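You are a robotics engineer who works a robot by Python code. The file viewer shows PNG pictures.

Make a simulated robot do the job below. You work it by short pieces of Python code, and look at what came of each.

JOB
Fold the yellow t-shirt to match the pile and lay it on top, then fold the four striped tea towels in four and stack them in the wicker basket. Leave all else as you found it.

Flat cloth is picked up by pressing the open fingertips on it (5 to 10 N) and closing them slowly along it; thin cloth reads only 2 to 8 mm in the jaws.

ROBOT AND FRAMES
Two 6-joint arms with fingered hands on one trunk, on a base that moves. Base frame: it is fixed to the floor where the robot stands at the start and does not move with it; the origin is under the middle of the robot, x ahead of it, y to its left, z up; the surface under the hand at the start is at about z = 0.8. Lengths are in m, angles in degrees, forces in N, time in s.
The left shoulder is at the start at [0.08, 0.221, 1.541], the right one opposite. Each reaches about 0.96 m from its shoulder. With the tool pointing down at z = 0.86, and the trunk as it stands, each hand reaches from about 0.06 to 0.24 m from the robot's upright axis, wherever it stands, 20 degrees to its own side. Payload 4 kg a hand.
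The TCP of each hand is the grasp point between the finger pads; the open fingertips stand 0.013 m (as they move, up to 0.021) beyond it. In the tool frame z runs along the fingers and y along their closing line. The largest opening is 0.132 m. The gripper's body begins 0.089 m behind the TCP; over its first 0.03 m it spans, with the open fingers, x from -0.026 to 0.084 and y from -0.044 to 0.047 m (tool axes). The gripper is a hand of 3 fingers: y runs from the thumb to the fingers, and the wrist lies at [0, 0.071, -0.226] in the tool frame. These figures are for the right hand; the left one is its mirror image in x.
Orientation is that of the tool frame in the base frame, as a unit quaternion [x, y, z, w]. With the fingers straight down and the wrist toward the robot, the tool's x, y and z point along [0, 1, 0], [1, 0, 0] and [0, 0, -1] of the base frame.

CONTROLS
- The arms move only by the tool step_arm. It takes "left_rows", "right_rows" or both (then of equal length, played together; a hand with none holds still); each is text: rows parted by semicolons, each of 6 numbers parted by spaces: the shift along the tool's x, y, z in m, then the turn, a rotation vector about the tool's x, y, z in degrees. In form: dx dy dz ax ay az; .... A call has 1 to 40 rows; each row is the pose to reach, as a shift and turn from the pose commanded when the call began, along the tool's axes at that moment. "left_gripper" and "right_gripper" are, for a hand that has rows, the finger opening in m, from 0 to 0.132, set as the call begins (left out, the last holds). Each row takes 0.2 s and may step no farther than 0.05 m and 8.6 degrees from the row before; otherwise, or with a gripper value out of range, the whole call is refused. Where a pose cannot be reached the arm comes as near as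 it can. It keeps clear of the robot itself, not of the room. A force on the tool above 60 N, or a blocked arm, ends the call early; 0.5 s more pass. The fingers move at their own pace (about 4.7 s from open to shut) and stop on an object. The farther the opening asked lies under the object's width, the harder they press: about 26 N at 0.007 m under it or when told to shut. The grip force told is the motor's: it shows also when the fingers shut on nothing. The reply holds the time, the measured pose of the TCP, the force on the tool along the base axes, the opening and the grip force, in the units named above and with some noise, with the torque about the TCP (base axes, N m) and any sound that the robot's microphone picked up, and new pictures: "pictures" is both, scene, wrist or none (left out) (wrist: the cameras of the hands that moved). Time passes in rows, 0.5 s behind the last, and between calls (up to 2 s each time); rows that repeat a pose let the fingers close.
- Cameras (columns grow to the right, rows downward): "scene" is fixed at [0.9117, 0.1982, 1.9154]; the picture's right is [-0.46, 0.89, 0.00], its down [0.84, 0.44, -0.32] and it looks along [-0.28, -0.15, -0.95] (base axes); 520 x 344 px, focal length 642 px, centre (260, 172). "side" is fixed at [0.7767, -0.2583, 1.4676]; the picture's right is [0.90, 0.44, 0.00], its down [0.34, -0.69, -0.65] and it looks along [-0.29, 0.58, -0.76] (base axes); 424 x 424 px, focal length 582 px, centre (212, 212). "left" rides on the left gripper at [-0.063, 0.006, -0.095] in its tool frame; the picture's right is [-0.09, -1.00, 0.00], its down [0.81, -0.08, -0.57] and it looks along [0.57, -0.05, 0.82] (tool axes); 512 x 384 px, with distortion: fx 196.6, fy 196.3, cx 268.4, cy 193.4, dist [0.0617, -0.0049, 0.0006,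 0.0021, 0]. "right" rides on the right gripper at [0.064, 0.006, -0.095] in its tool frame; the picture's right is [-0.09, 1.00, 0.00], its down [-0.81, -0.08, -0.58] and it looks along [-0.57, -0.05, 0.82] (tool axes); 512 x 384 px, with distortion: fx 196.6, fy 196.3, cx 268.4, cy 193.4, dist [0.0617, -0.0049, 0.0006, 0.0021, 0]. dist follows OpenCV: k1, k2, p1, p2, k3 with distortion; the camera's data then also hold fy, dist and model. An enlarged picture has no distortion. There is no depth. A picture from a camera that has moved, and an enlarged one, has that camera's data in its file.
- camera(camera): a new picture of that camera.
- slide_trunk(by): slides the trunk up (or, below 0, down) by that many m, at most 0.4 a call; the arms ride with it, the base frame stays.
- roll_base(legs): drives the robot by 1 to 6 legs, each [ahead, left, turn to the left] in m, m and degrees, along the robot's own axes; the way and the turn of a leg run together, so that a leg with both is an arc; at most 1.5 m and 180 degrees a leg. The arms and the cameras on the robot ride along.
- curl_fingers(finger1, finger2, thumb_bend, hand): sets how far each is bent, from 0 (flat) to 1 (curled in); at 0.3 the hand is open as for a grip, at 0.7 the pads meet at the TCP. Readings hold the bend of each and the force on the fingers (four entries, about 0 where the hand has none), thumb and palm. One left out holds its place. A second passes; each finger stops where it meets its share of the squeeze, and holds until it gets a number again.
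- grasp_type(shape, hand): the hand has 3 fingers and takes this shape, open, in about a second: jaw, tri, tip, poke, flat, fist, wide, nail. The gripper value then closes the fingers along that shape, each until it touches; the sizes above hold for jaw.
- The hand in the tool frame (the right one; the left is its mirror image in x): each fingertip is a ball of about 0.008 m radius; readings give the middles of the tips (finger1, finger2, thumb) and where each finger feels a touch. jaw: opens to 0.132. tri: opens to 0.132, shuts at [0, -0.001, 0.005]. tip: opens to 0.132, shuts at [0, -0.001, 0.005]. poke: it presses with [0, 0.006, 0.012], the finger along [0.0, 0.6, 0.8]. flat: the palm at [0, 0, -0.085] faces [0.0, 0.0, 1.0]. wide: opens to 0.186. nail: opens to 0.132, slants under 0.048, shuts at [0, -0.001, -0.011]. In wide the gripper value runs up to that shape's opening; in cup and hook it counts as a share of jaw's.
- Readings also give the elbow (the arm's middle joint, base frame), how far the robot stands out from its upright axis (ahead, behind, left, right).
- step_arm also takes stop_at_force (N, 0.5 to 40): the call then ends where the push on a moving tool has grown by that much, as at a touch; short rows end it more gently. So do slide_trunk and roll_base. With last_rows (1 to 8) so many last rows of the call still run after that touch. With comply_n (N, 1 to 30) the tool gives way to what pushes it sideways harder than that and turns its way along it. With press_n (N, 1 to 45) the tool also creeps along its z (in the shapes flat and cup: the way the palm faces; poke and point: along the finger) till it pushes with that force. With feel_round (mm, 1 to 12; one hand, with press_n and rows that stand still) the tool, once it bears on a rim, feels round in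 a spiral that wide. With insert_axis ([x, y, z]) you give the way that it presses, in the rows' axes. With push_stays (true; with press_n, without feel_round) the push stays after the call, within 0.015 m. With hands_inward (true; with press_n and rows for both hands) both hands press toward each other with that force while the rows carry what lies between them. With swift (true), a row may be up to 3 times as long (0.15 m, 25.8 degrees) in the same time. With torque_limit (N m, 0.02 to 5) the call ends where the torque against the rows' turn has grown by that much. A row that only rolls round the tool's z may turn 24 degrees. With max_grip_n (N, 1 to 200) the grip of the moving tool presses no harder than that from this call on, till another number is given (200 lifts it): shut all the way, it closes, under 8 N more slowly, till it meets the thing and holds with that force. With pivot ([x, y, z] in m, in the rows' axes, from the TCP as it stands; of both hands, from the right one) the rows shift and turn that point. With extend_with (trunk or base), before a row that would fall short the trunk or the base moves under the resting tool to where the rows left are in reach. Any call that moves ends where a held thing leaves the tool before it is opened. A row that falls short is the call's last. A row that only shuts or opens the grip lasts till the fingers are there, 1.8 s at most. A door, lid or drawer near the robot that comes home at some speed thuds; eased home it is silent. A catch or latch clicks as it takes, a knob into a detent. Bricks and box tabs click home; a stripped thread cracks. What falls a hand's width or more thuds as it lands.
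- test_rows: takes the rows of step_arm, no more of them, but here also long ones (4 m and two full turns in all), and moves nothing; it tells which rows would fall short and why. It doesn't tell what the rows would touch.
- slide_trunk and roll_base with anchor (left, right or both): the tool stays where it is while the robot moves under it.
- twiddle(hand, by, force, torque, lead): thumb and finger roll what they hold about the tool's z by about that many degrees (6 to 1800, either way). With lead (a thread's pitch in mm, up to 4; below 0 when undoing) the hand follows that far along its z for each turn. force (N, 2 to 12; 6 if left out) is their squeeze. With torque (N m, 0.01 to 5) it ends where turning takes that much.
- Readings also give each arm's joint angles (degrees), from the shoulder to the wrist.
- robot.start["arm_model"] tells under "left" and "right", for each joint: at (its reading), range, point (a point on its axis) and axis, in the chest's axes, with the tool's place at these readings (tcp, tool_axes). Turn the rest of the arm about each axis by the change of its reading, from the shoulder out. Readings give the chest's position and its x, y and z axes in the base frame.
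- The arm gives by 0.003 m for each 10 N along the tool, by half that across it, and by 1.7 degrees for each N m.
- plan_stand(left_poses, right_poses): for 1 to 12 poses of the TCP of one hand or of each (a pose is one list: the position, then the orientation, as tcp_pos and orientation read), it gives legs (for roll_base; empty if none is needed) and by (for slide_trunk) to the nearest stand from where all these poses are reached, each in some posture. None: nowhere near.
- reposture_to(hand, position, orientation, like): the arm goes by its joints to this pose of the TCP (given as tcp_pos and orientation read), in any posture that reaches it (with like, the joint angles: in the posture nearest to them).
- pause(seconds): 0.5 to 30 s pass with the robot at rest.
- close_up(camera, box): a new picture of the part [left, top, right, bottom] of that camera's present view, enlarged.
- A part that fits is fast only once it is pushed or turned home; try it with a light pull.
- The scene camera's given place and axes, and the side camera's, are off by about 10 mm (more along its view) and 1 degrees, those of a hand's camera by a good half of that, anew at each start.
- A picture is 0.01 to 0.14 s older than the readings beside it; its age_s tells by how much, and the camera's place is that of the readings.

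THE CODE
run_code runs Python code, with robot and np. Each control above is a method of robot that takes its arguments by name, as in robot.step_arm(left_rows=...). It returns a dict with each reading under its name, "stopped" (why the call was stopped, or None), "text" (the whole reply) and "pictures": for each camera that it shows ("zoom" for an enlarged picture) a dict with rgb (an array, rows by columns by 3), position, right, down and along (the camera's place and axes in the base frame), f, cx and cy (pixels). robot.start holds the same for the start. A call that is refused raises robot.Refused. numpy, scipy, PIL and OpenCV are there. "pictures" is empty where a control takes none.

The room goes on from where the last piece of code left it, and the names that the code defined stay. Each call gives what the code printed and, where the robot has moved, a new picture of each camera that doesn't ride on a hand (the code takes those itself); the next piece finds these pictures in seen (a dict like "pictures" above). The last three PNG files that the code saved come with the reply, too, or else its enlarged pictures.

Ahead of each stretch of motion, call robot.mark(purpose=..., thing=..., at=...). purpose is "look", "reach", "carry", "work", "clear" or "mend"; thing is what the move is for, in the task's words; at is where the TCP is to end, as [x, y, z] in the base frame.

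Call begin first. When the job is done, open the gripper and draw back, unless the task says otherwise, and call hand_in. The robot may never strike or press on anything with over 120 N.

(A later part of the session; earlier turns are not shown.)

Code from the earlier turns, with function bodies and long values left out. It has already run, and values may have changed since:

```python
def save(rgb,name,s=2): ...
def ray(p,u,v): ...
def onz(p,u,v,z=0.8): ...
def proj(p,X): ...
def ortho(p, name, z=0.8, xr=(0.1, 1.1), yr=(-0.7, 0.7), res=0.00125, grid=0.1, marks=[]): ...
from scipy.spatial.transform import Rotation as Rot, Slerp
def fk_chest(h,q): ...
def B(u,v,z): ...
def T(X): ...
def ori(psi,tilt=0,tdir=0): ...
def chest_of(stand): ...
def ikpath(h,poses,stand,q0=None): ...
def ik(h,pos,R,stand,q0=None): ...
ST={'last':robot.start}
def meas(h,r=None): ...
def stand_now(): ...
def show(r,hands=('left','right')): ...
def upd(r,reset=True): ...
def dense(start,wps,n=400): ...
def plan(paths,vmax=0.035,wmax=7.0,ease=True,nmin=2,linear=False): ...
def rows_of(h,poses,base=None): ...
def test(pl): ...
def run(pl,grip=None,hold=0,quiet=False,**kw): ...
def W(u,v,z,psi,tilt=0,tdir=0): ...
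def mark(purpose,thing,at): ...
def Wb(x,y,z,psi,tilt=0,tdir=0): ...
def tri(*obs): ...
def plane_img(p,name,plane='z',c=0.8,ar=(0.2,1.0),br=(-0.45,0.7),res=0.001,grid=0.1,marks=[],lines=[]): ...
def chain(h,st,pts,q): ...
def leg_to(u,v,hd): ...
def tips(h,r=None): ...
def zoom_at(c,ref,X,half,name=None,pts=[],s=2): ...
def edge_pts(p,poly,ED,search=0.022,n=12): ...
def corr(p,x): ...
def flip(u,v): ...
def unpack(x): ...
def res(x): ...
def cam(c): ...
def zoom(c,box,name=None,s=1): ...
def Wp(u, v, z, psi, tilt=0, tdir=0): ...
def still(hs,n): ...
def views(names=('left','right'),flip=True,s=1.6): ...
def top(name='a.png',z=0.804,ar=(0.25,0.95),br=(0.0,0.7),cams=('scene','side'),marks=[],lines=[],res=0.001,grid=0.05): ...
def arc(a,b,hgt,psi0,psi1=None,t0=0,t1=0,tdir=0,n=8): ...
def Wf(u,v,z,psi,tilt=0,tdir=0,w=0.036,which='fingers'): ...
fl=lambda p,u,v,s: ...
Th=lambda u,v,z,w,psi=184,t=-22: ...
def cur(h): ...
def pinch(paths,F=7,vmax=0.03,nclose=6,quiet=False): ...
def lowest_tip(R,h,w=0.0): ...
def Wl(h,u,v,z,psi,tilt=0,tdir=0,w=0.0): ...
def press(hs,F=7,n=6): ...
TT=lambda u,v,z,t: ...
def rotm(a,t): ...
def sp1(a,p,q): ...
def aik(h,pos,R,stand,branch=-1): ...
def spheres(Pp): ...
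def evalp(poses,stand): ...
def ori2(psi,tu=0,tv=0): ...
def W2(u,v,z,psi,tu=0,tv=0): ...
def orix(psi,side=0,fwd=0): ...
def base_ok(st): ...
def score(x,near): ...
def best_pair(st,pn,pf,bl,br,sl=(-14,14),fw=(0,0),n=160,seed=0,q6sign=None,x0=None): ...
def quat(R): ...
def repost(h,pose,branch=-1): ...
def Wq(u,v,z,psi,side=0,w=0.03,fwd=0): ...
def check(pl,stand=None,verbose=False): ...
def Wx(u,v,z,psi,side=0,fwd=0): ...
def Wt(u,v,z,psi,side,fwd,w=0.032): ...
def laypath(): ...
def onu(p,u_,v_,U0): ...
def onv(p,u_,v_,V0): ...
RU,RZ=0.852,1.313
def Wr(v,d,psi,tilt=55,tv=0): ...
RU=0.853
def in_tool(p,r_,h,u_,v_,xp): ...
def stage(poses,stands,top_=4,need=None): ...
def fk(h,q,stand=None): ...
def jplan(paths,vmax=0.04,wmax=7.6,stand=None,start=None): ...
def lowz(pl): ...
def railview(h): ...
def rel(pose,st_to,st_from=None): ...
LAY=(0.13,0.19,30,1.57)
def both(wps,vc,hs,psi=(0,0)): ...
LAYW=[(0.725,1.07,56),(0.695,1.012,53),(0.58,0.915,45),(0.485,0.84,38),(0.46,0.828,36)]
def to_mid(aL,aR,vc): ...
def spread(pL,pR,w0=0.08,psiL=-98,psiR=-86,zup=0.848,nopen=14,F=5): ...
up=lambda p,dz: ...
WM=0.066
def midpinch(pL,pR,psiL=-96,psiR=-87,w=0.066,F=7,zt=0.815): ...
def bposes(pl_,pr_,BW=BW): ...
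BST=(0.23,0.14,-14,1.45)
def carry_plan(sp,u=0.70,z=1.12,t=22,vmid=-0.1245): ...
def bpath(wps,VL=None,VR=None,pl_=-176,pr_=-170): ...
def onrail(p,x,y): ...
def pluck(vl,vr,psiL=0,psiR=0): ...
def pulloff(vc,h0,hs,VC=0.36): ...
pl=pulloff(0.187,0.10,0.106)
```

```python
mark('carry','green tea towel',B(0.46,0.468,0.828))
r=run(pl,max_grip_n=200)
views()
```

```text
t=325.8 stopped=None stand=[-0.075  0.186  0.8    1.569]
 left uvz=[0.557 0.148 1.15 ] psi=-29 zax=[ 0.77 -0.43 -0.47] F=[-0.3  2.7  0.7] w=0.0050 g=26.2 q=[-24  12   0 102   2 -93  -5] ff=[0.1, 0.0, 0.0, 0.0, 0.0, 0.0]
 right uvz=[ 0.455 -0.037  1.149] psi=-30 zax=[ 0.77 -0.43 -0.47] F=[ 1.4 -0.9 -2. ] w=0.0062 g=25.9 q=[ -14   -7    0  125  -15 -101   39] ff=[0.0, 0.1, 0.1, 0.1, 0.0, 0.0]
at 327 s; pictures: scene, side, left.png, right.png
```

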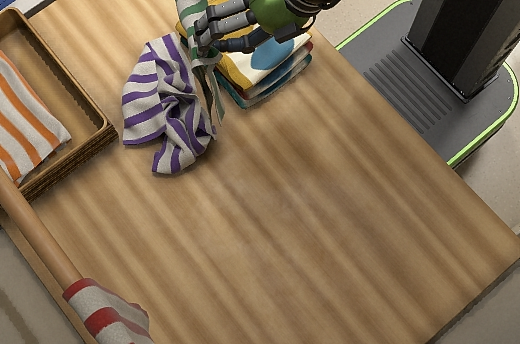

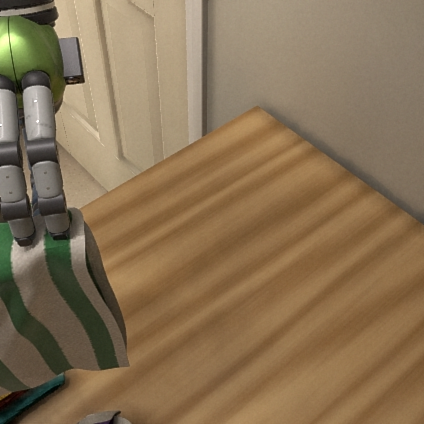

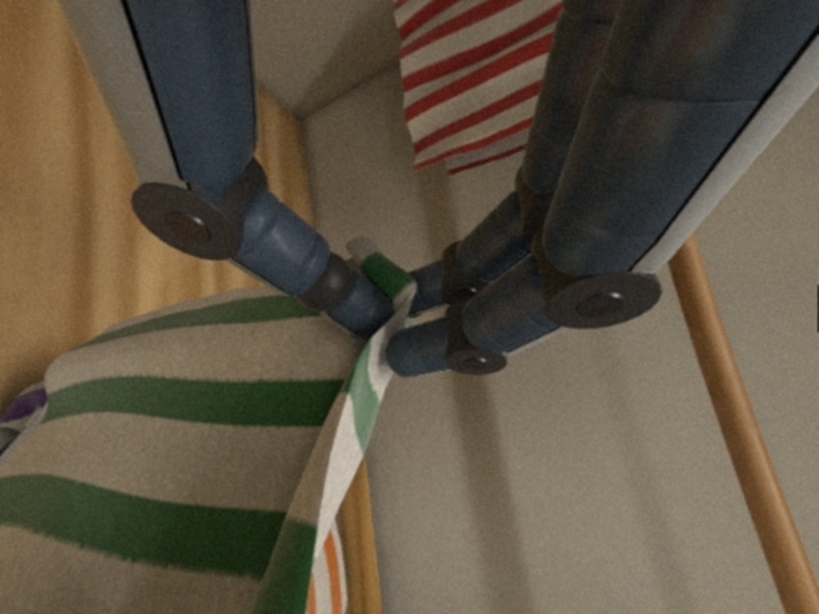

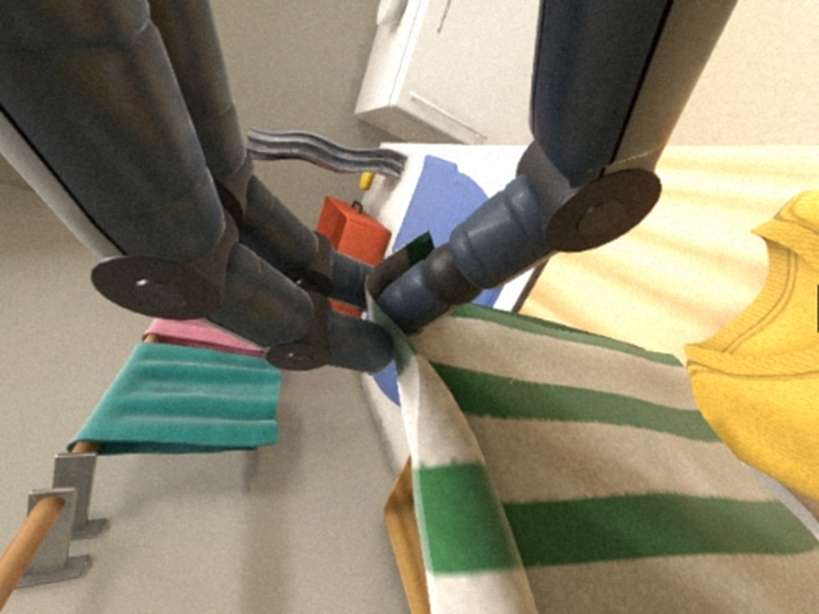

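```python
r=upd(robot.roll_base(legs=[leg_to(*LAY[:3])])); show(r)
zoom('side',(200,140,424,424),'z1.png',2)
zoom('scene',(130,150,330,344),'z2.png',1.6)
```

```text
t=330.0 stopped=None stand=[ 0.131  0.19  28.8    1.569]
 left uvz=[0.704 0.457 1.15 ] psi=-1 zax=[ 0.88 -0.01 -0.47] F=[-0.6  1.2  0.1] w=0.0050 g=26.1 q=[-24  12   0 102   2 -93  -5] ff=[0.1, 0.0, 0.1, 0.0, 0.1, 0.0]
 right uvz=[0.702 0.245 1.149] psi=-1 zax=[ 0.88 -0.01 -0.47] F=[ 2.1 -0.6 -2.3] w=0.0062 g=26.6 q=[ -14   -7    0  125  -15 -101   39] ff=[0.0, 0.0, 0.1, 0.0, 0.1, 0.1]
at 331 s; pictures: scene, side, z1.png, z2.png
```

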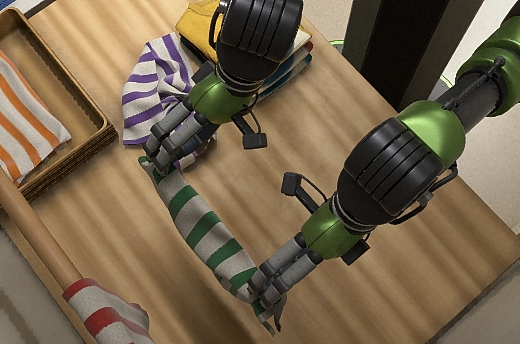

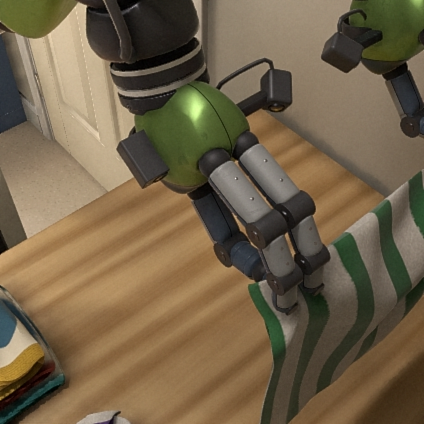

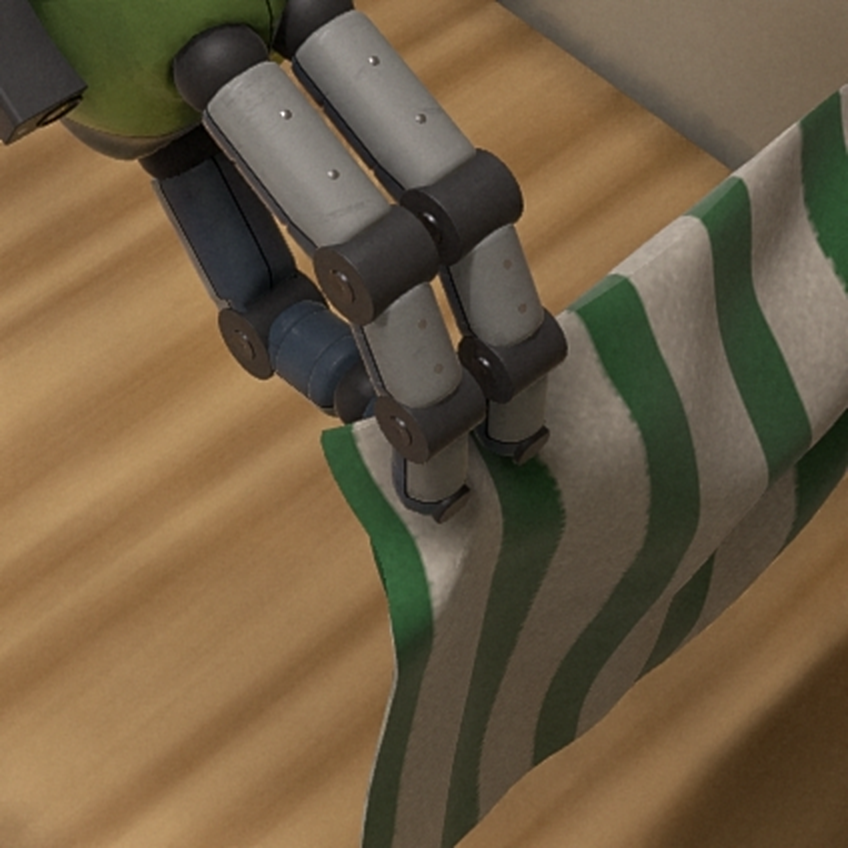

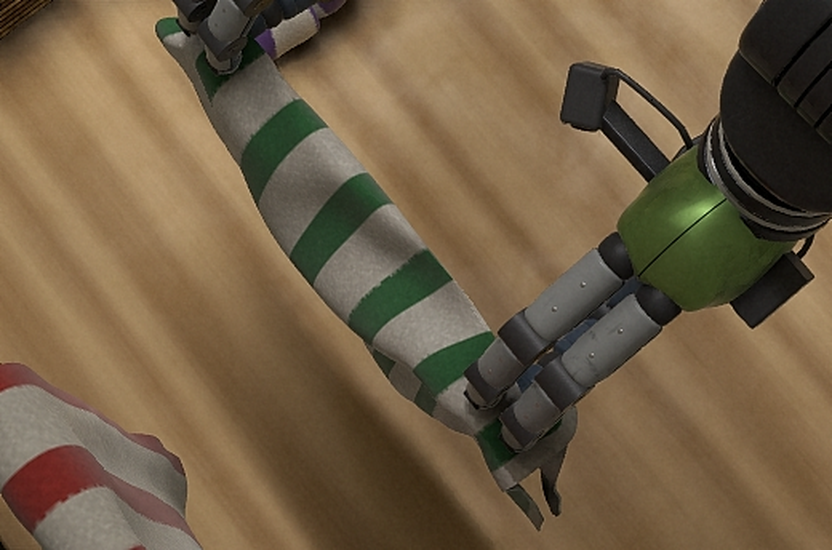

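```python
pl=plan(both(LAYW,0.358,0.109),vmax=0.03); check(pl)
r=run(pl)
top('a.png',z=0.806,ar=(0.36,0.76),br=(0.16,0.56),res=0.0008)
```

```text
rows 17 joint margin 15, arm gap 0.029, wall gap 0.127, largest joint step 5
t=336.0 stopped=None stand=[ 0.131  0.19  28.8    1.569]
 left uvz=[0.461 0.467 0.827] psi=-0 zax=[ 0.59  0.   -0.81] F=[ 0.3  0.1 -0.7] w=0.0052 g=26.1 q=[-20  -9   0  81  -1 -76  -9] ff=[0.0, 0.0, 0.0, 0.1, 0.1, 0.1]
 right uvz=[0.462 0.249 0.827] psi=-0 zax=[ 0.59 -0.   -0.81] F=[ 1.   0.7 -1.1] w=0.0062 g=26.1 q=[-41 -18   0  89   4 -72  69] ff=[0.0, 0.1, 0.0, 0.0, 0.0, 0.0]
at 336 s; pictures: scene, side, a.png
```

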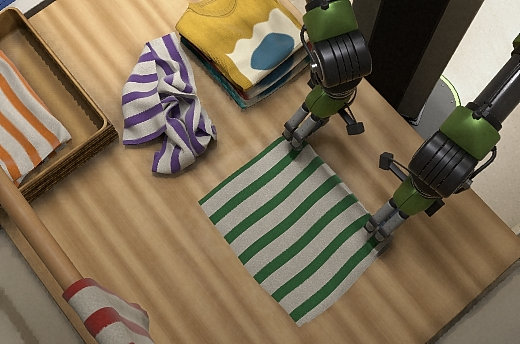

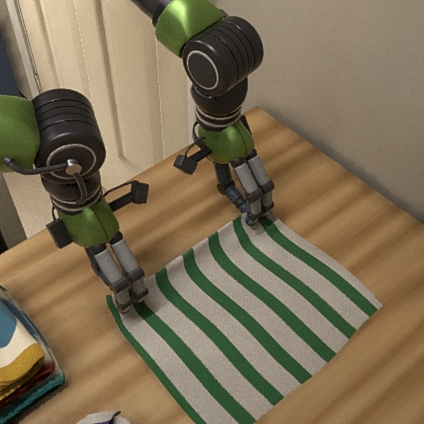

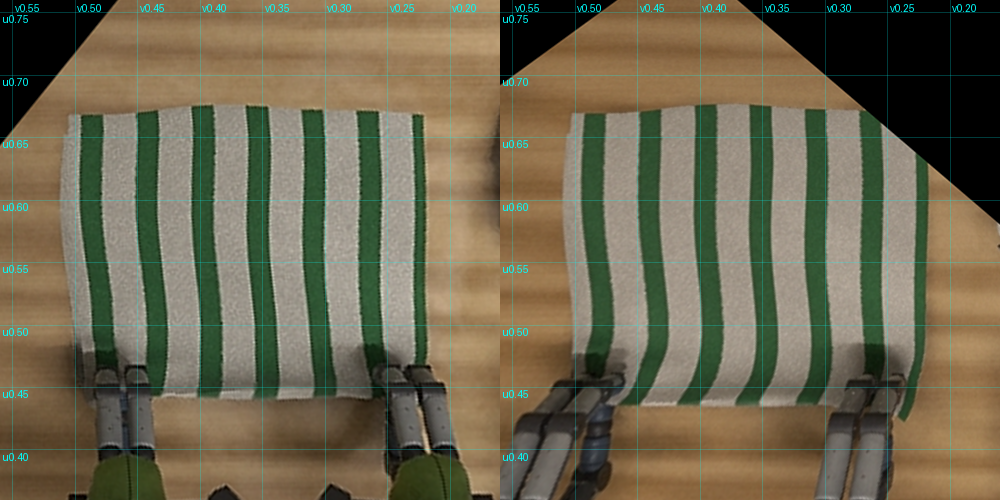

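```python
def release_to_mid(name,vc,hs,pL,pR):
    mark('clear',name,B(0.448,vc+hs,0.833))
    r=run(plan(both([(0.448,0.833,33)],vc,hs),nmin=5,ease=False),grip={'left':WM,'right':WM},quiet=True)
    aL=Wq(*pL,0.852,-96,6,WM); aR=Wq(*pR,0.852,-87,-3,WM)
    pl=to_mid(aL,aR,vc); check(pl)
    mark('reach',name,Wq(*pL,0.812,-96,6,WM)[0])
    return run(pl)
r=release_to_mid('green tea towel',0.358,0.109,(0.468,0.36),(0.628,0.364))
top('a.png',z=0.806,ar=(0.36,0.76),br=(0.16,0.56),res=0.0009,cams=('scene','left','right'))
views()
```

```text
rows 16 joint margin 21, arm gap 0.018, wall gap 0.129, largest joint step 8
t=341.4 stopped=None stand=[ 0.131  0.19  28.8    1.569]
 left uvz=[0.465 0.36  0.856] psi=-96 zax=[ 0.1  -0.04 -0.99] F=[-0.3  0.4  1. ] w=0.0664 g=0.1 q=[-49   0   0  78 -38 -84 -67] ff=[0.0, 0.0, 0.0, 0.1, 0.0, 0.1]
 right uvz=[0.626 0.364 0.856] psi=-87 zax=[-0.05 -0.03 -1.  ] F=[ 0.7 -0.3  0. ] w=0.0661 g=0.0 q=[-10  10   0  65  38 -59 111] ff=[0.1, 0.0, 0.0, 0.1, 0.0, 0.1]
at 341 s; pictures: scene, side, a.png, left.png, right.png
```

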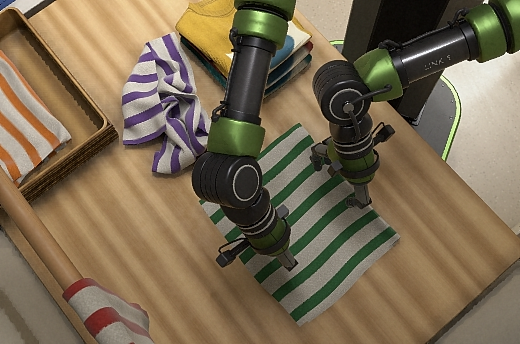

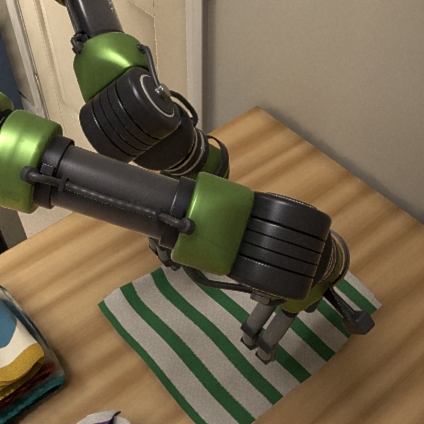

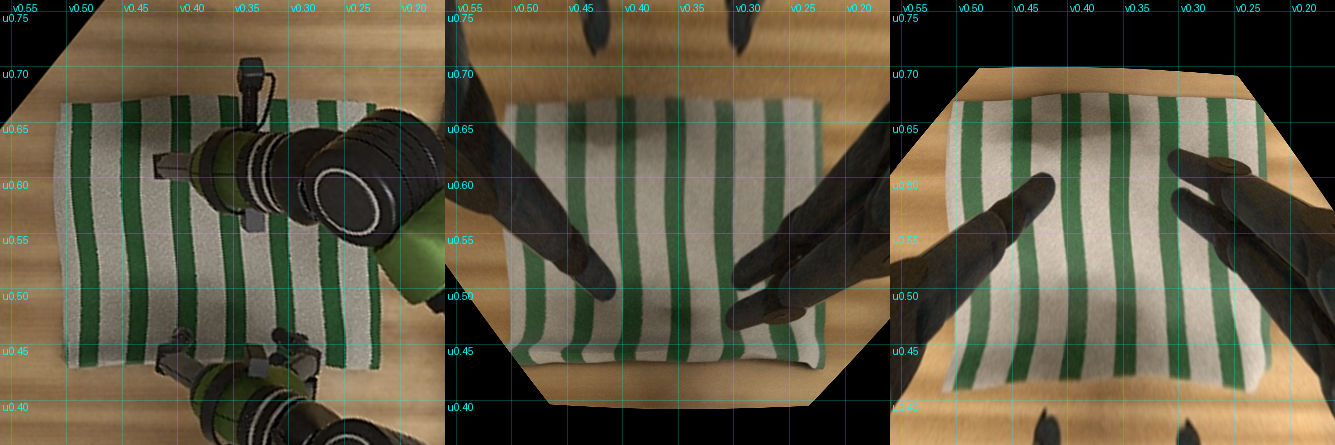

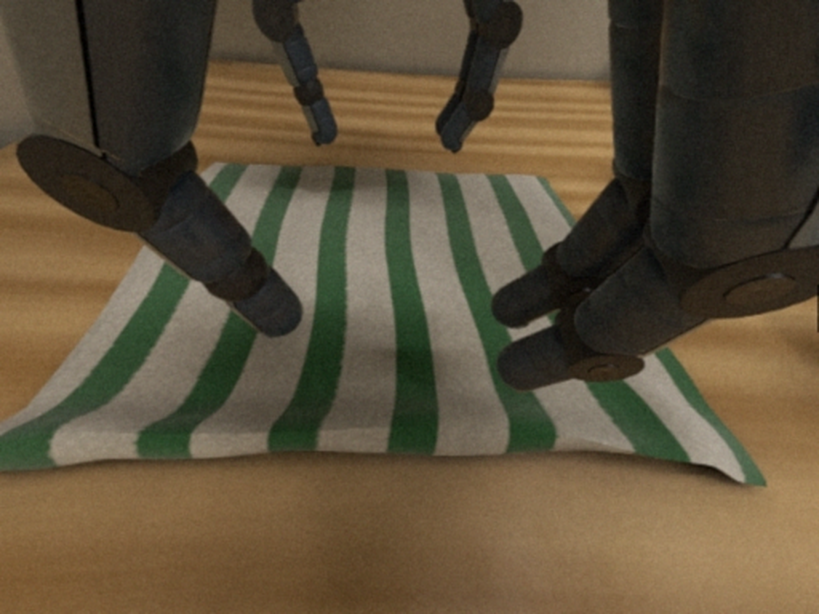

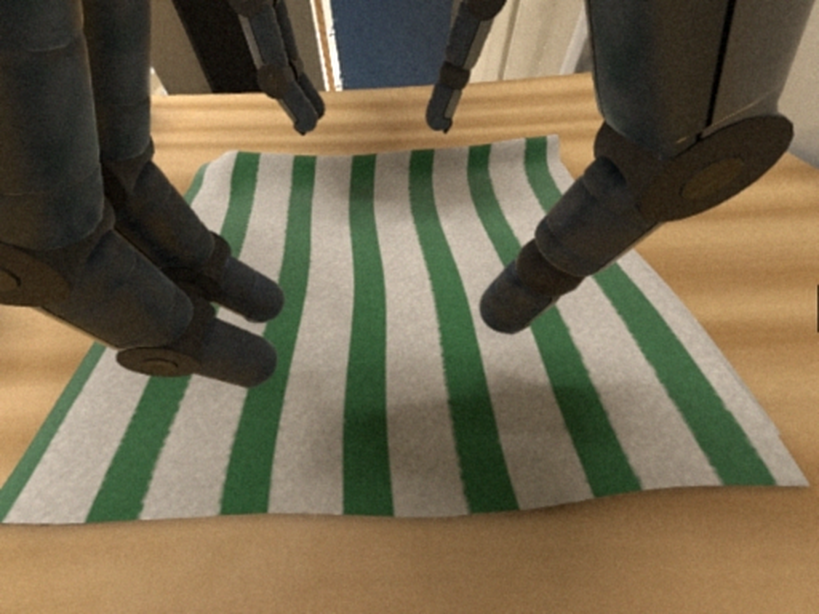

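```python
r=midpinch((0.466,0.36),(0.625,0.365))
top('a.png',z=0.806,ar=(0.36,0.76),br=(0.16,0.56),res=0.0009,cams=('scene','left','right'))
views()
```

```text
t=343.7 stopped=None stand=[ 0.131  0.19  28.8    1.569]
 left uvz=[0.467 0.36  0.816] psi=-96 zax=[ 0.1  -0.04 -0.99] F=[-0.3  0.4  6.4] w=0.0658 g=0.1 q=[-49   3   0  67 -39 -78 -62] ff=[0.0, 0.1, 0.1, 0.0, 3.3, 0.0]
 right uvz=[0.626 0.366 0.815] psi=-87 zax=[-0.04 -0.02 -1.  ] F=[-0.1 -1.3  8. ] w=0.0655 g=0.1 q=[-10  14   0  53  43 -52 104] ff=[0.1, 0.0, 0.0, 0.0, 0.0, 0.0]
t=350.9 stopped=None stand=[ 0.131  0.19  28.8    1.569]
 left uvz=[0.469 0.359 0.816] psi=-96 zax=[ 0.1  -0.05 -0.99] F=[ 0.8 -0.3  8.9] w=0.0001 g=26.4 q=[-48   3   0  67 -39 -78 -63] ff=[0.0, 0.0, 0.0, 0.0, 0.0, 0.0]
 right uvz=[0.626 0.366 0.815] psi=-87 zax=[-0.05 -0.02 -1.  ] F=[-0.8  0.8  6.4] w=0.0036 g=25.8 q=[-10  14   0  53  43 -52 104] ff=[0.0, 0.0, 0.1, 0.1, 0.0, 0.1]
at 351 s; pictures: scene, side, a.png, left.png, right.png
```

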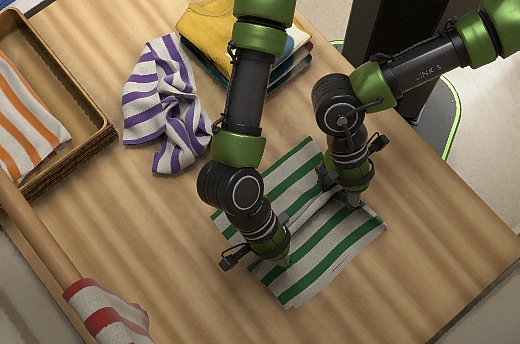

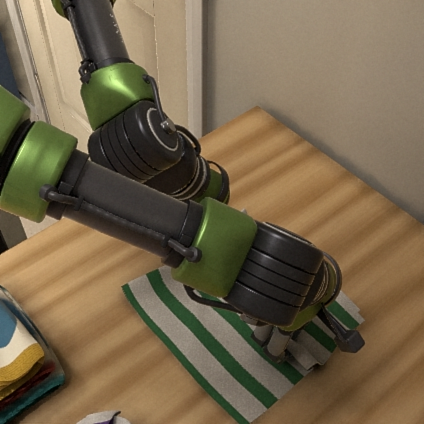

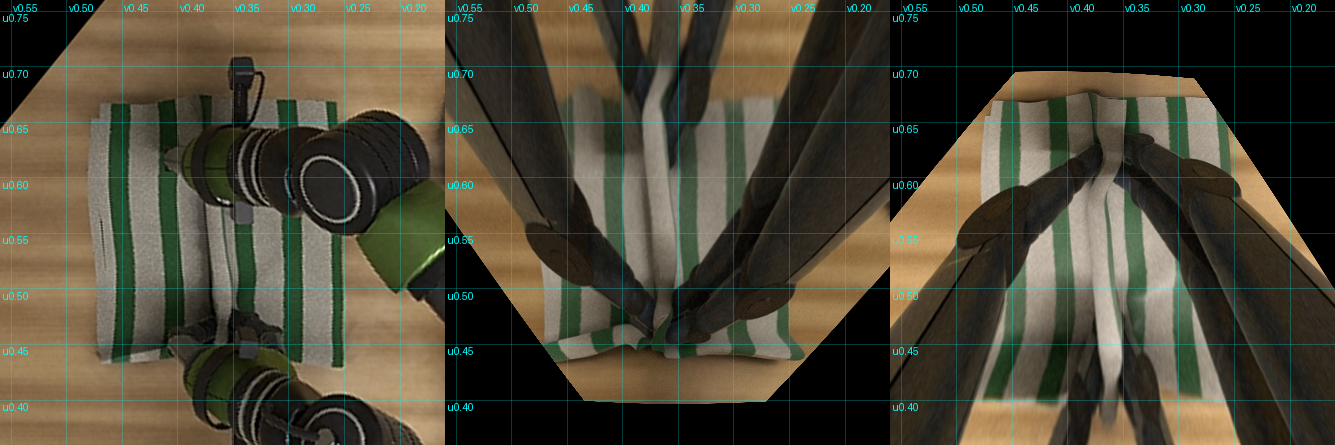

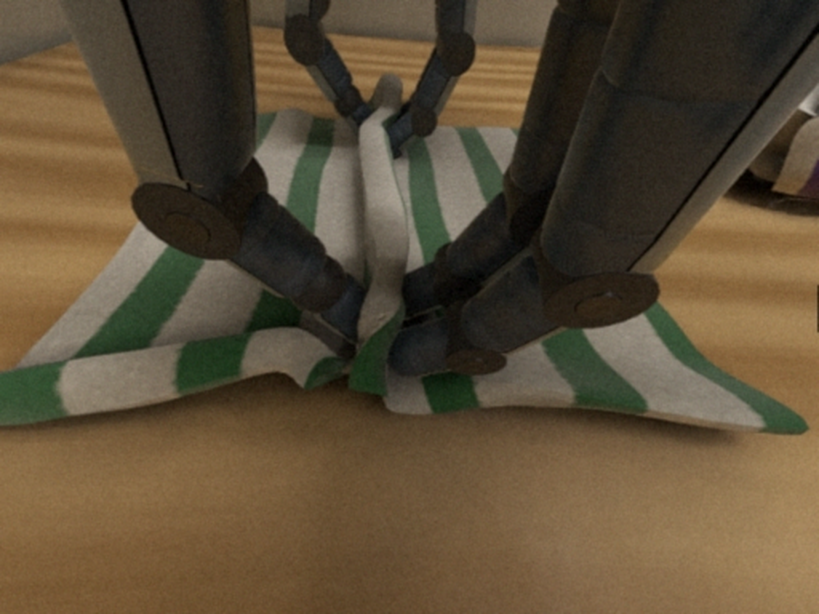

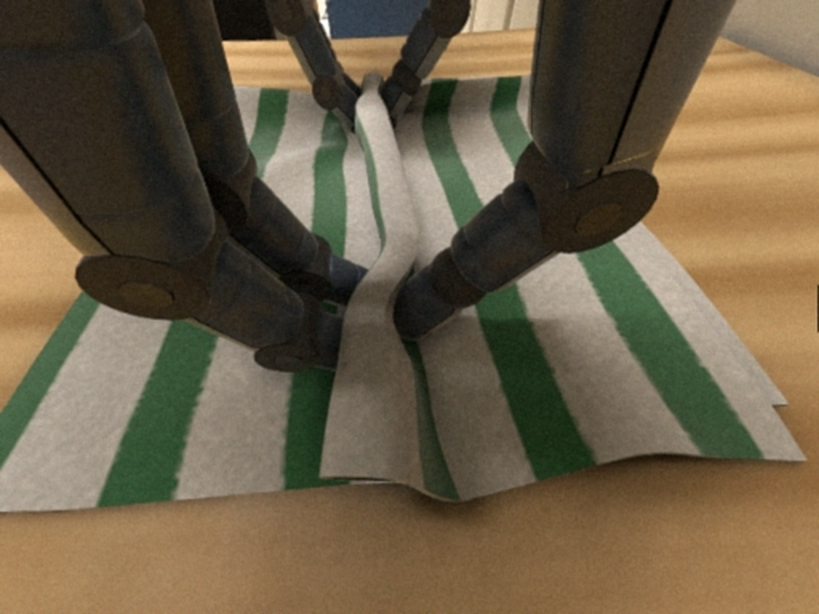

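```python
def lift_carry(sp,u=0.70,z=1.13,t=22,vmid=-0.13):
    stc=(BST[0],BST[1],BST[2],stand_now()[3])
    gL=rel(W(u,vmid+sp/2,z,-175,t),stc); gR=rel(W(u,vmid-sp/2,z,-168,t),stc)
    cl,cr=up(cur('left'),0.12),up(cur('right'),0.12)
    mid=lambda a,b:((a[0]+b[0])/2,Slerp([0,1],Rot.from_matrix([a[1],b[1]]))(0.5).as_matrix())
    mL,mR=mid(cl,gL),mid(cr,gR); c=(mL[0]+mR[0])/2; d=mL[0]-c; d*=sp/2/np.linalg.norm(d)
    return plan({'left':[cl,(c+d,mL[1]),gL],'right':[cr,(c-d,mR[1]),gR]},vmax=0.026)
pl=lift_carry(0.156); check(pl)
mark('work','green tea towel',pl['left'][-1][0])
r=run(pl)
views()
```

```text
rows 17 joint margin 19, arm gap 0.010, wall gap 0.183, largest joint step 7
t=354.8 stopped=None stand=[ 0.131  0.19  28.8    1.569]
 left uvz=[0.606 0.367 1.13 ] psi=-132 zax=[ 0.27  0.26 -0.93] F=[ 1.4 -1.4  0. ] w=0.0000 g=26.4 q=[ -51   11    0  103  -56  -84 -120] ff=[0.0, 0.0, 0.0, 0.0, 0.0, 0.1]
 right uvz=[0.712 0.254 1.129] psi=-125 zax=[ 0.28  0.25 -0.93] F=[-1.   1.9 -2.2] w=0.0034 g=26.4 q=[  9  -6   0 123  31 -63 143] ff=[0.1, 0.0, 0.0, 0.0, 0.0, 0.1]
at 357 s; pictures: scene, side, left.png, right.png
```

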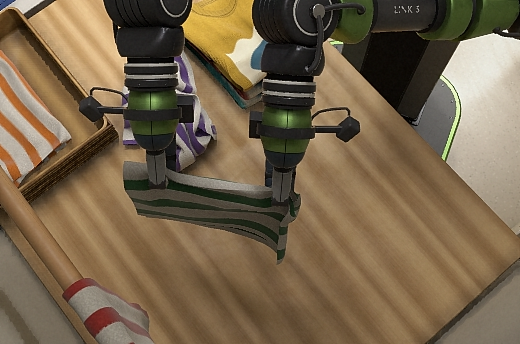

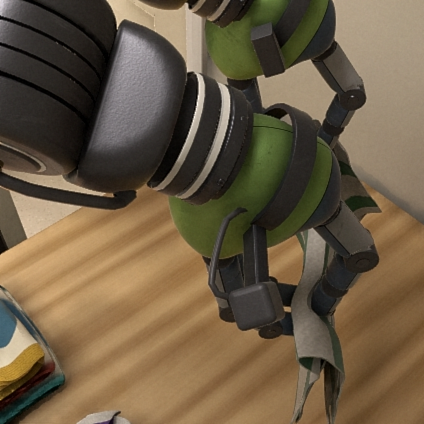

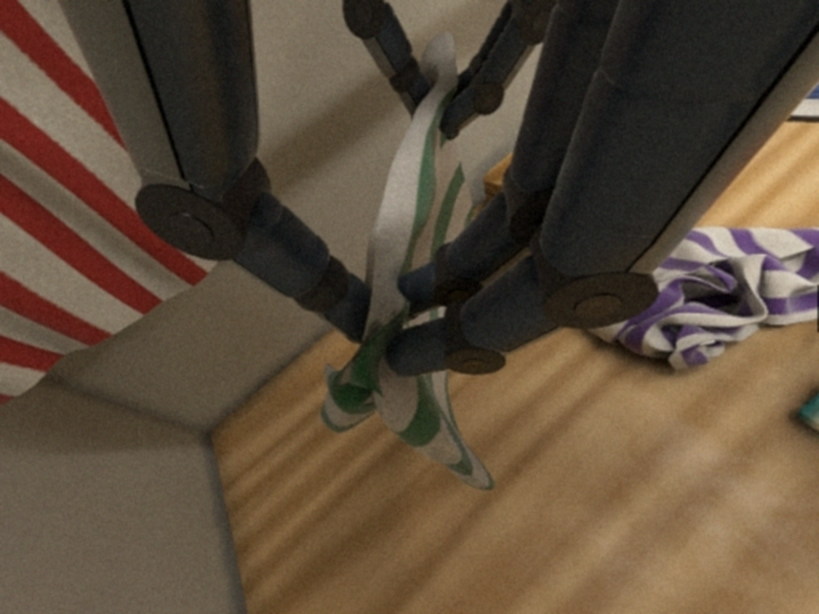

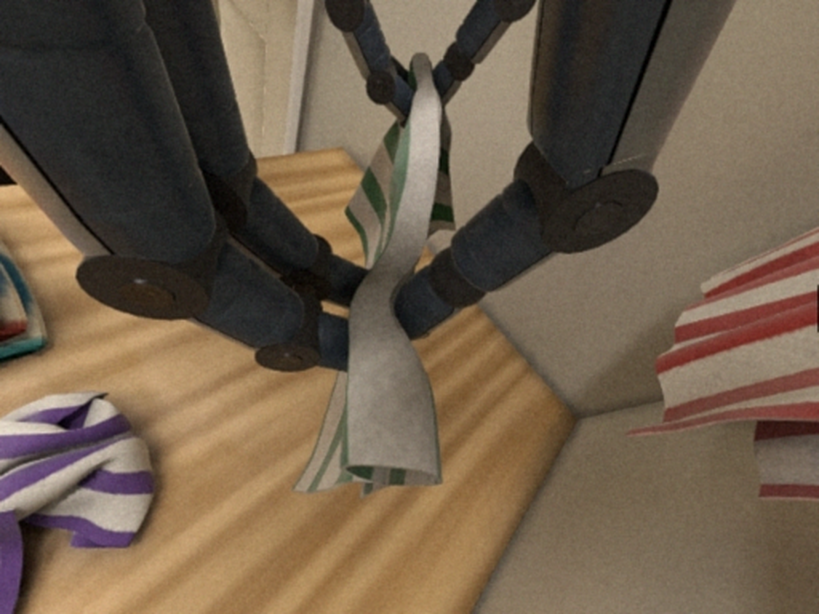

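```python
mark('carry','green tea towel',B(0.808,-0.052,0.845))
r=upd(robot.roll_base(legs=[leg_to(*BST[:3])]))
r=upd(robot.slide_trunk(by=BST[3]-stand_now()[3])); show(r)
views()
ST['zs']=zoom('scene',(0,0,160,200),'z1.png',1.6)
```

```text
t=362.9 stopped=None stand=[  0.227   0.141 -14.6     1.45 ]
 left uvz=[ 0.694 -0.058  1.011] psi=-175 zax=[ 0.38 -0.   -0.93] F=[-0.6 -1.4  0.3] w=0.0000 g=25.8 q=[ -51   11    0  103  -56  -84 -120] ff=[0.0, 0.0, 0.0, 0.0, 0.1, 0.1]
 right uvz=[ 0.694 -0.211  1.01 ] psi=-168 zax=[ 0.37 -0.01 -0.93] F=[ 0.4  1.4 -1.2] w=0.0035 g=26.0 q=[  9  -6   0 123  31 -63 143] ff=[0.0, 0.0, 0.0, 0.0, 0.0, 0.1]
at 364 s; pictures: scene, side, left.png, right.png, z1.png
```

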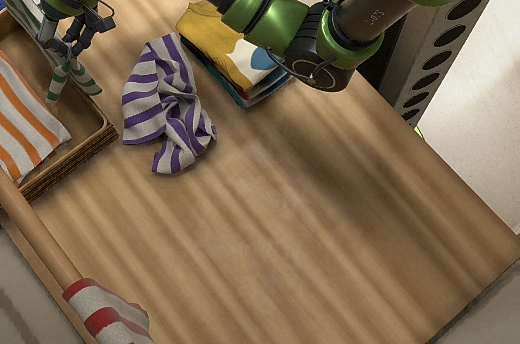

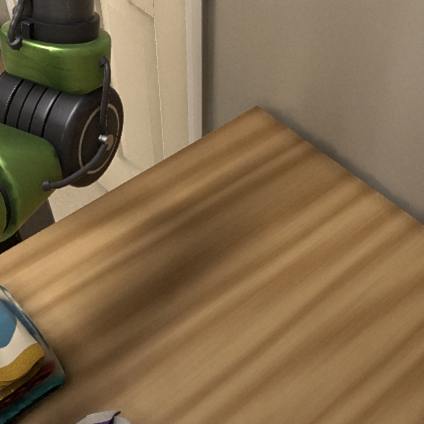

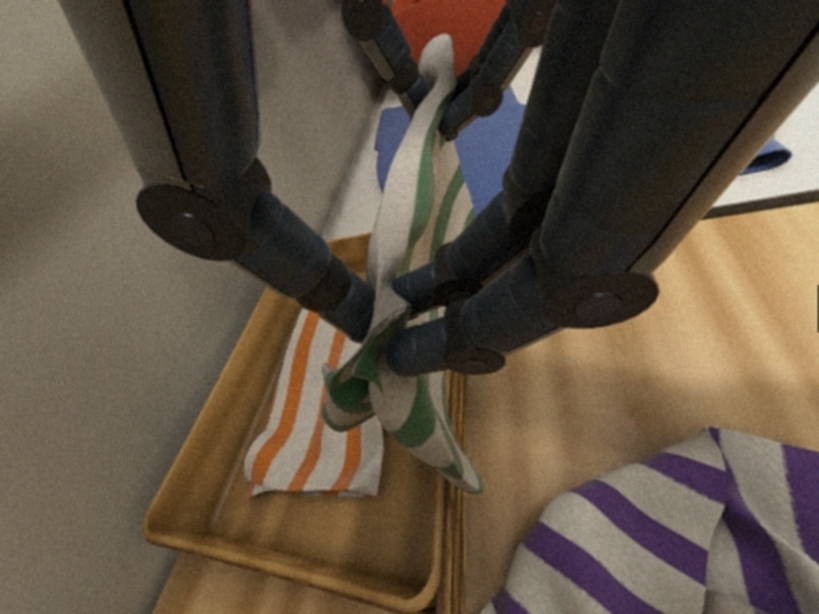

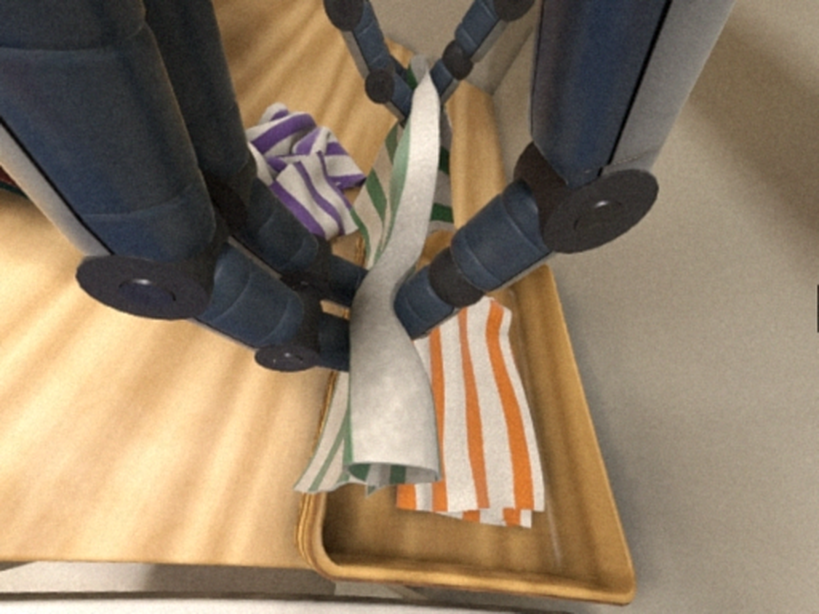

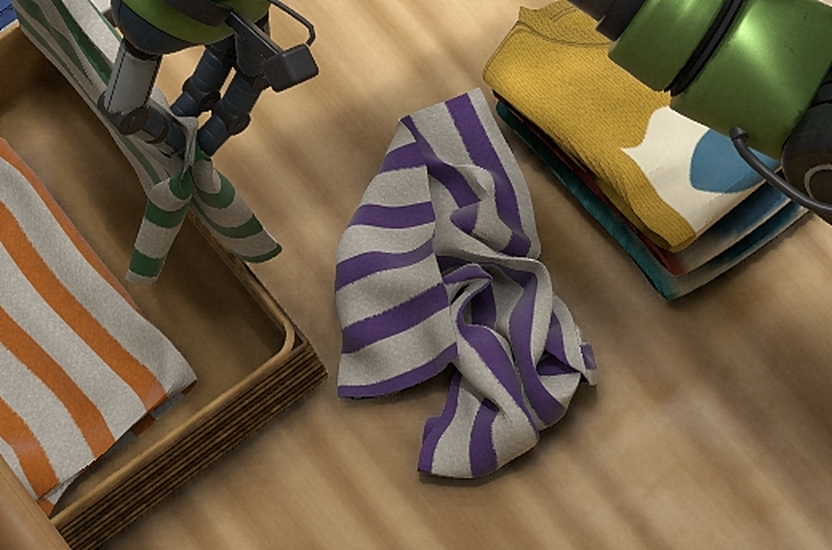

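```python
L,R_,S=ST['left_pic'],ST['right_pic'],ST['zs']
print('near L',tri(fl(L,481,490,1.6),(S,281/1.6,251/1.6),fl(R_,348,208,1.6)))
print('far L',tri(fl(L,326,366,1.6),(S,127/1.6,277/1.6)), tri(fl(L,335,430,1.6),(S,150/1.6,283/1.6)))
print('near R',tri(fl(L,474,210,1.6),fl(R_,296,489,1.6)))
print(T(meas('left')[0]),T(meas('right')[0]))
```

```text
near L (array([ 0.683, -0.026,  0.886]), [0.0021, 0.0014, 0.0028])
far L (array([ 0.773, -0.064,  0.929]), [0.0146, 0.0146]) (array([ 0.763, -0.041,  0.921]), [0.0015, 0.0015])
near R (array([ 0.692, -0.257,  0.9  ]), [0.0013, 0.0013])
[ 0.694 -0.058  1.011] [ 0.694 -0.211  1.01 ]
at 364 s; pictures: none, as the robot has not moved
```

```python
VL,VR=-0.05,-0.205
def bpath2(wps,dzR,pl_=-176,pr_=-170):
    return {'left':[W(u,VL,z,pl_,t) for u,z,t in wps],'right':[W(u,VR,z+d,pr_,t) for (u,z,t),d in zip(wps,dzR)]}
wps=[(0.80,1.015,28),(0.895,0.99,35),(0.908,0.957,36),(0.885,0.935,35),(0.848,0.89,31),(0.812,0.847,25)]
pl=plan(bpath2(wps,[0,-0.008,-0.018,-0.016,-0.008,0]),vmax=0.022); check(pl); print(lowz(pl))
r=run(pl)
views()
```

```text
rows 21 joint margin 25, arm gap 0.029, wall gap 0.020, largest joint step 7
{'left': (np.float64(0.847), np.float64(0.908)), 'right': (np.float64(0.847), np.float64(0.908))}
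t=368.7 stopped=None stand=[  0.227   0.141 -14.6     1.451]
 left uvz=[ 0.813 -0.049  0.847] psi=-175 zax=[ 0.42 -0.   -0.91] F=[-0.5 -1.9 -0.2] w=0.0000 g=26.2 q=[-39  18   0  65 -65 -56 -96] ff=[0.0, 0.1, 0.0, 0.0, 0.0, 0.0]
 right uvz=[ 0.812 -0.204  0.846] psi=-169 zax=[ 0.42 -0.   -0.91] F=[ 0.6  2.1 -1.4] w=0.0035 g=26.1 q=[  2   7   0  80  45 -32 124] ff=[0.0, 0.0, 0.1, 0.0, 0.1, 0.1]
at 371 s; pictures: scene, side, left.png, right.png
```

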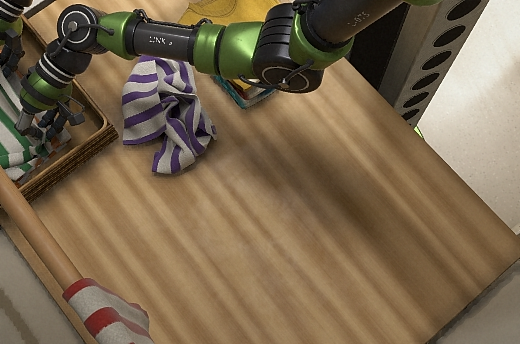

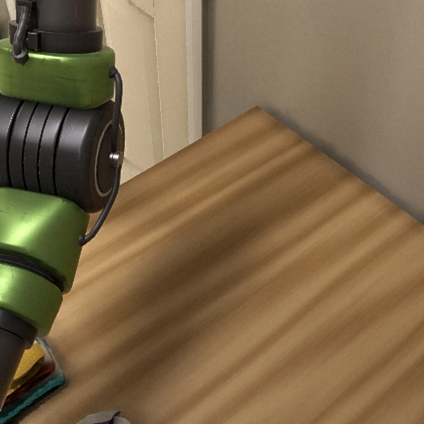

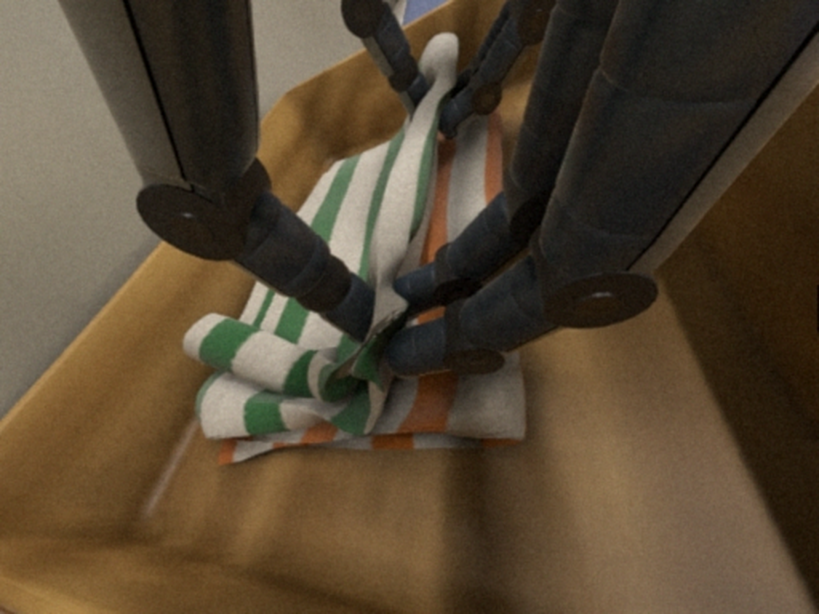

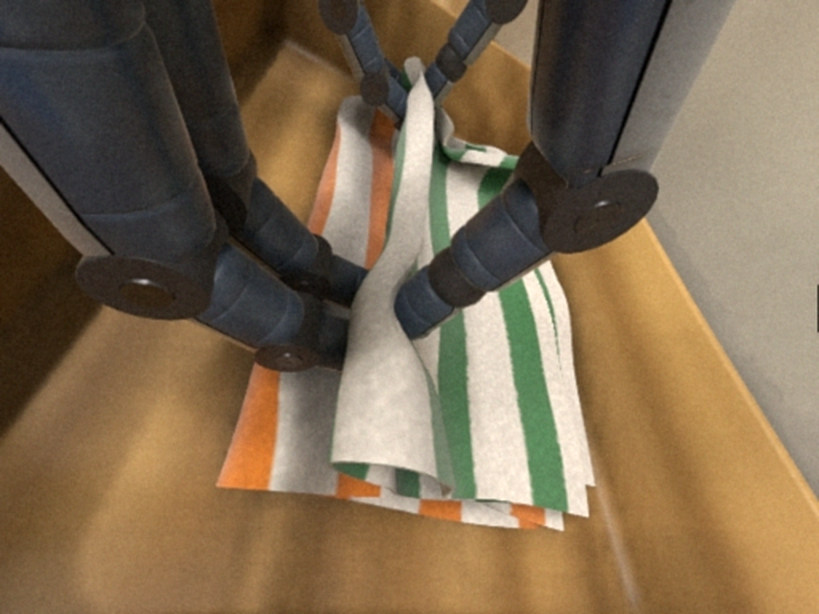

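```python
mark('clear','green tea towel',B(0.74,VL,0.97))
pl=plan(bpath([(0.798,0.848,18)]),nmin=5,ease=False)
r=run(pl,grip={'left':0.036,'right':0.036},quiet=True)
pl=plan(bpath([(0.788,0.858,14),(0.775,0.885,12),(0.74,0.97,20)]),vmax=0.03); check(pl)
r=run(pl)
top('a.png',z=0.83,ar=(0.66,1.0),br=(-0.33,0.08),res=0.001,cams=('scene','left','right'))
views()
```

```text
rows 7 joint margin 27, arm gap 0.030, wall gap 0.117, largest joint step 6
t=375.3 stopped=None stand=[  0.227   0.141 -14.6     1.451]
 left uvz=[ 0.74  -0.049  0.97 ] psi=-176 zax=[ 0.34  0.   -0.94] F=[-0.4  0.2  0.6] w=0.0370 g=0.0 q=[ -44   12    0   96  -52  -76 -119] ff=[0.0, 0.0, 0.0, 0.0, 0.1, 0.0]
 right uvz=[ 0.741 -0.204  0.971] psi=-169 zax=[ 0.34 -0.01 -0.94] F=[ 0.4 -1.1 -1.2] w=0.0363 g=0.2 q=[  5  -1   0 111  27 -57 146] ff=[0.1, 0.0, 0.0, 0.1, 0.0, 0.1]
at 375 s; pictures: scene, side, a.png, left.png, right.png
```

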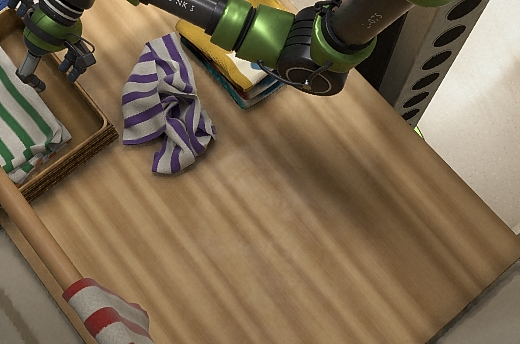

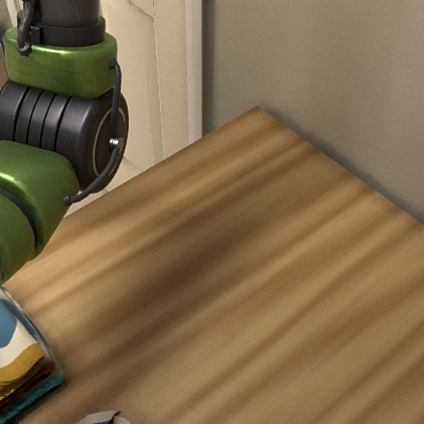

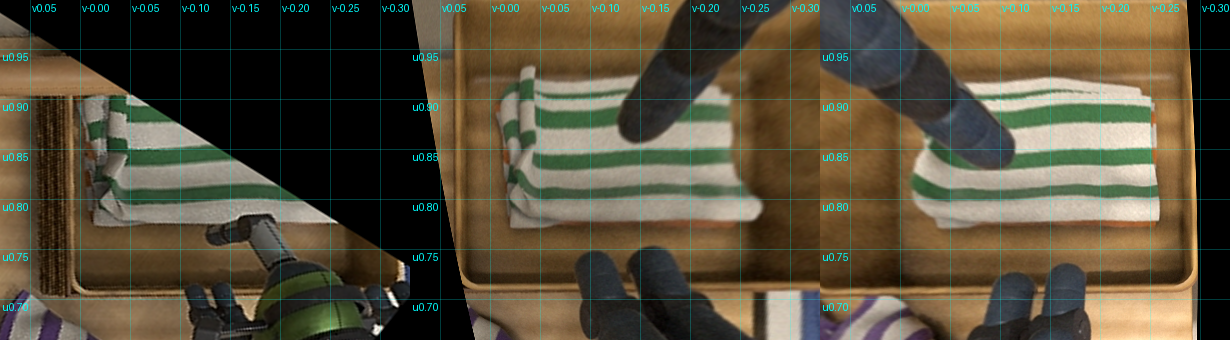

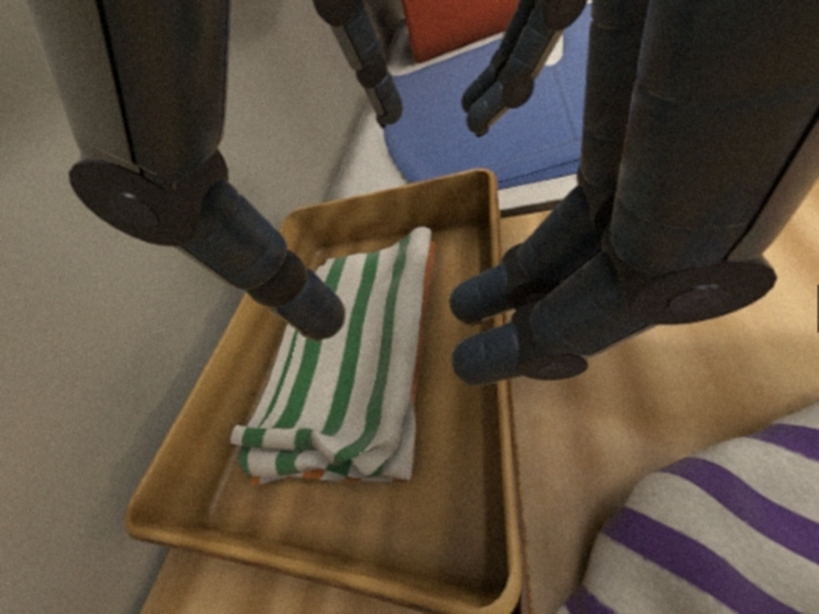

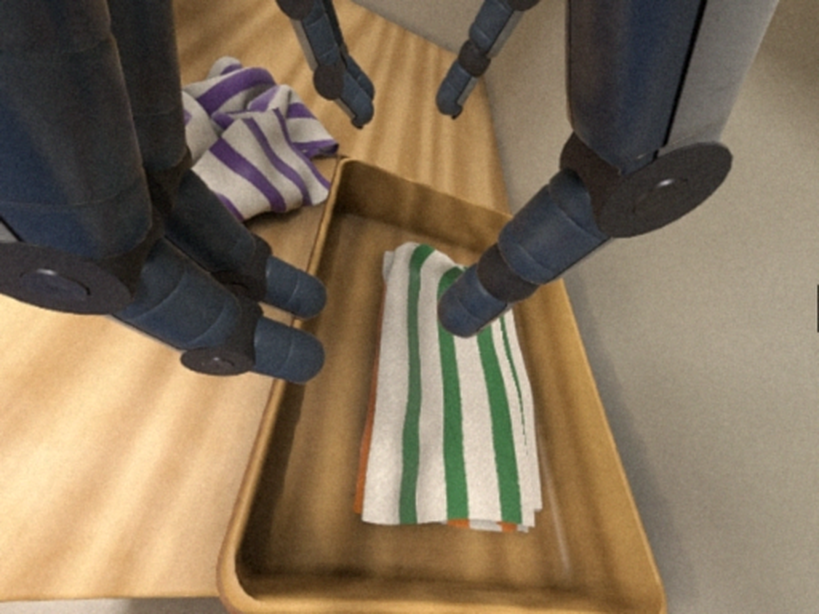

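```python
p=zoom('left',(230,50,390,170)); save(p['rgb'][::-1,::-1],'z1.png',1.8); ST['zl']=p
ST['zs']=zoom('scene',(0,95,110,205),'z2.png',1.8)
```

```text
at 375 s; pictures: z1.png, z2.png
```

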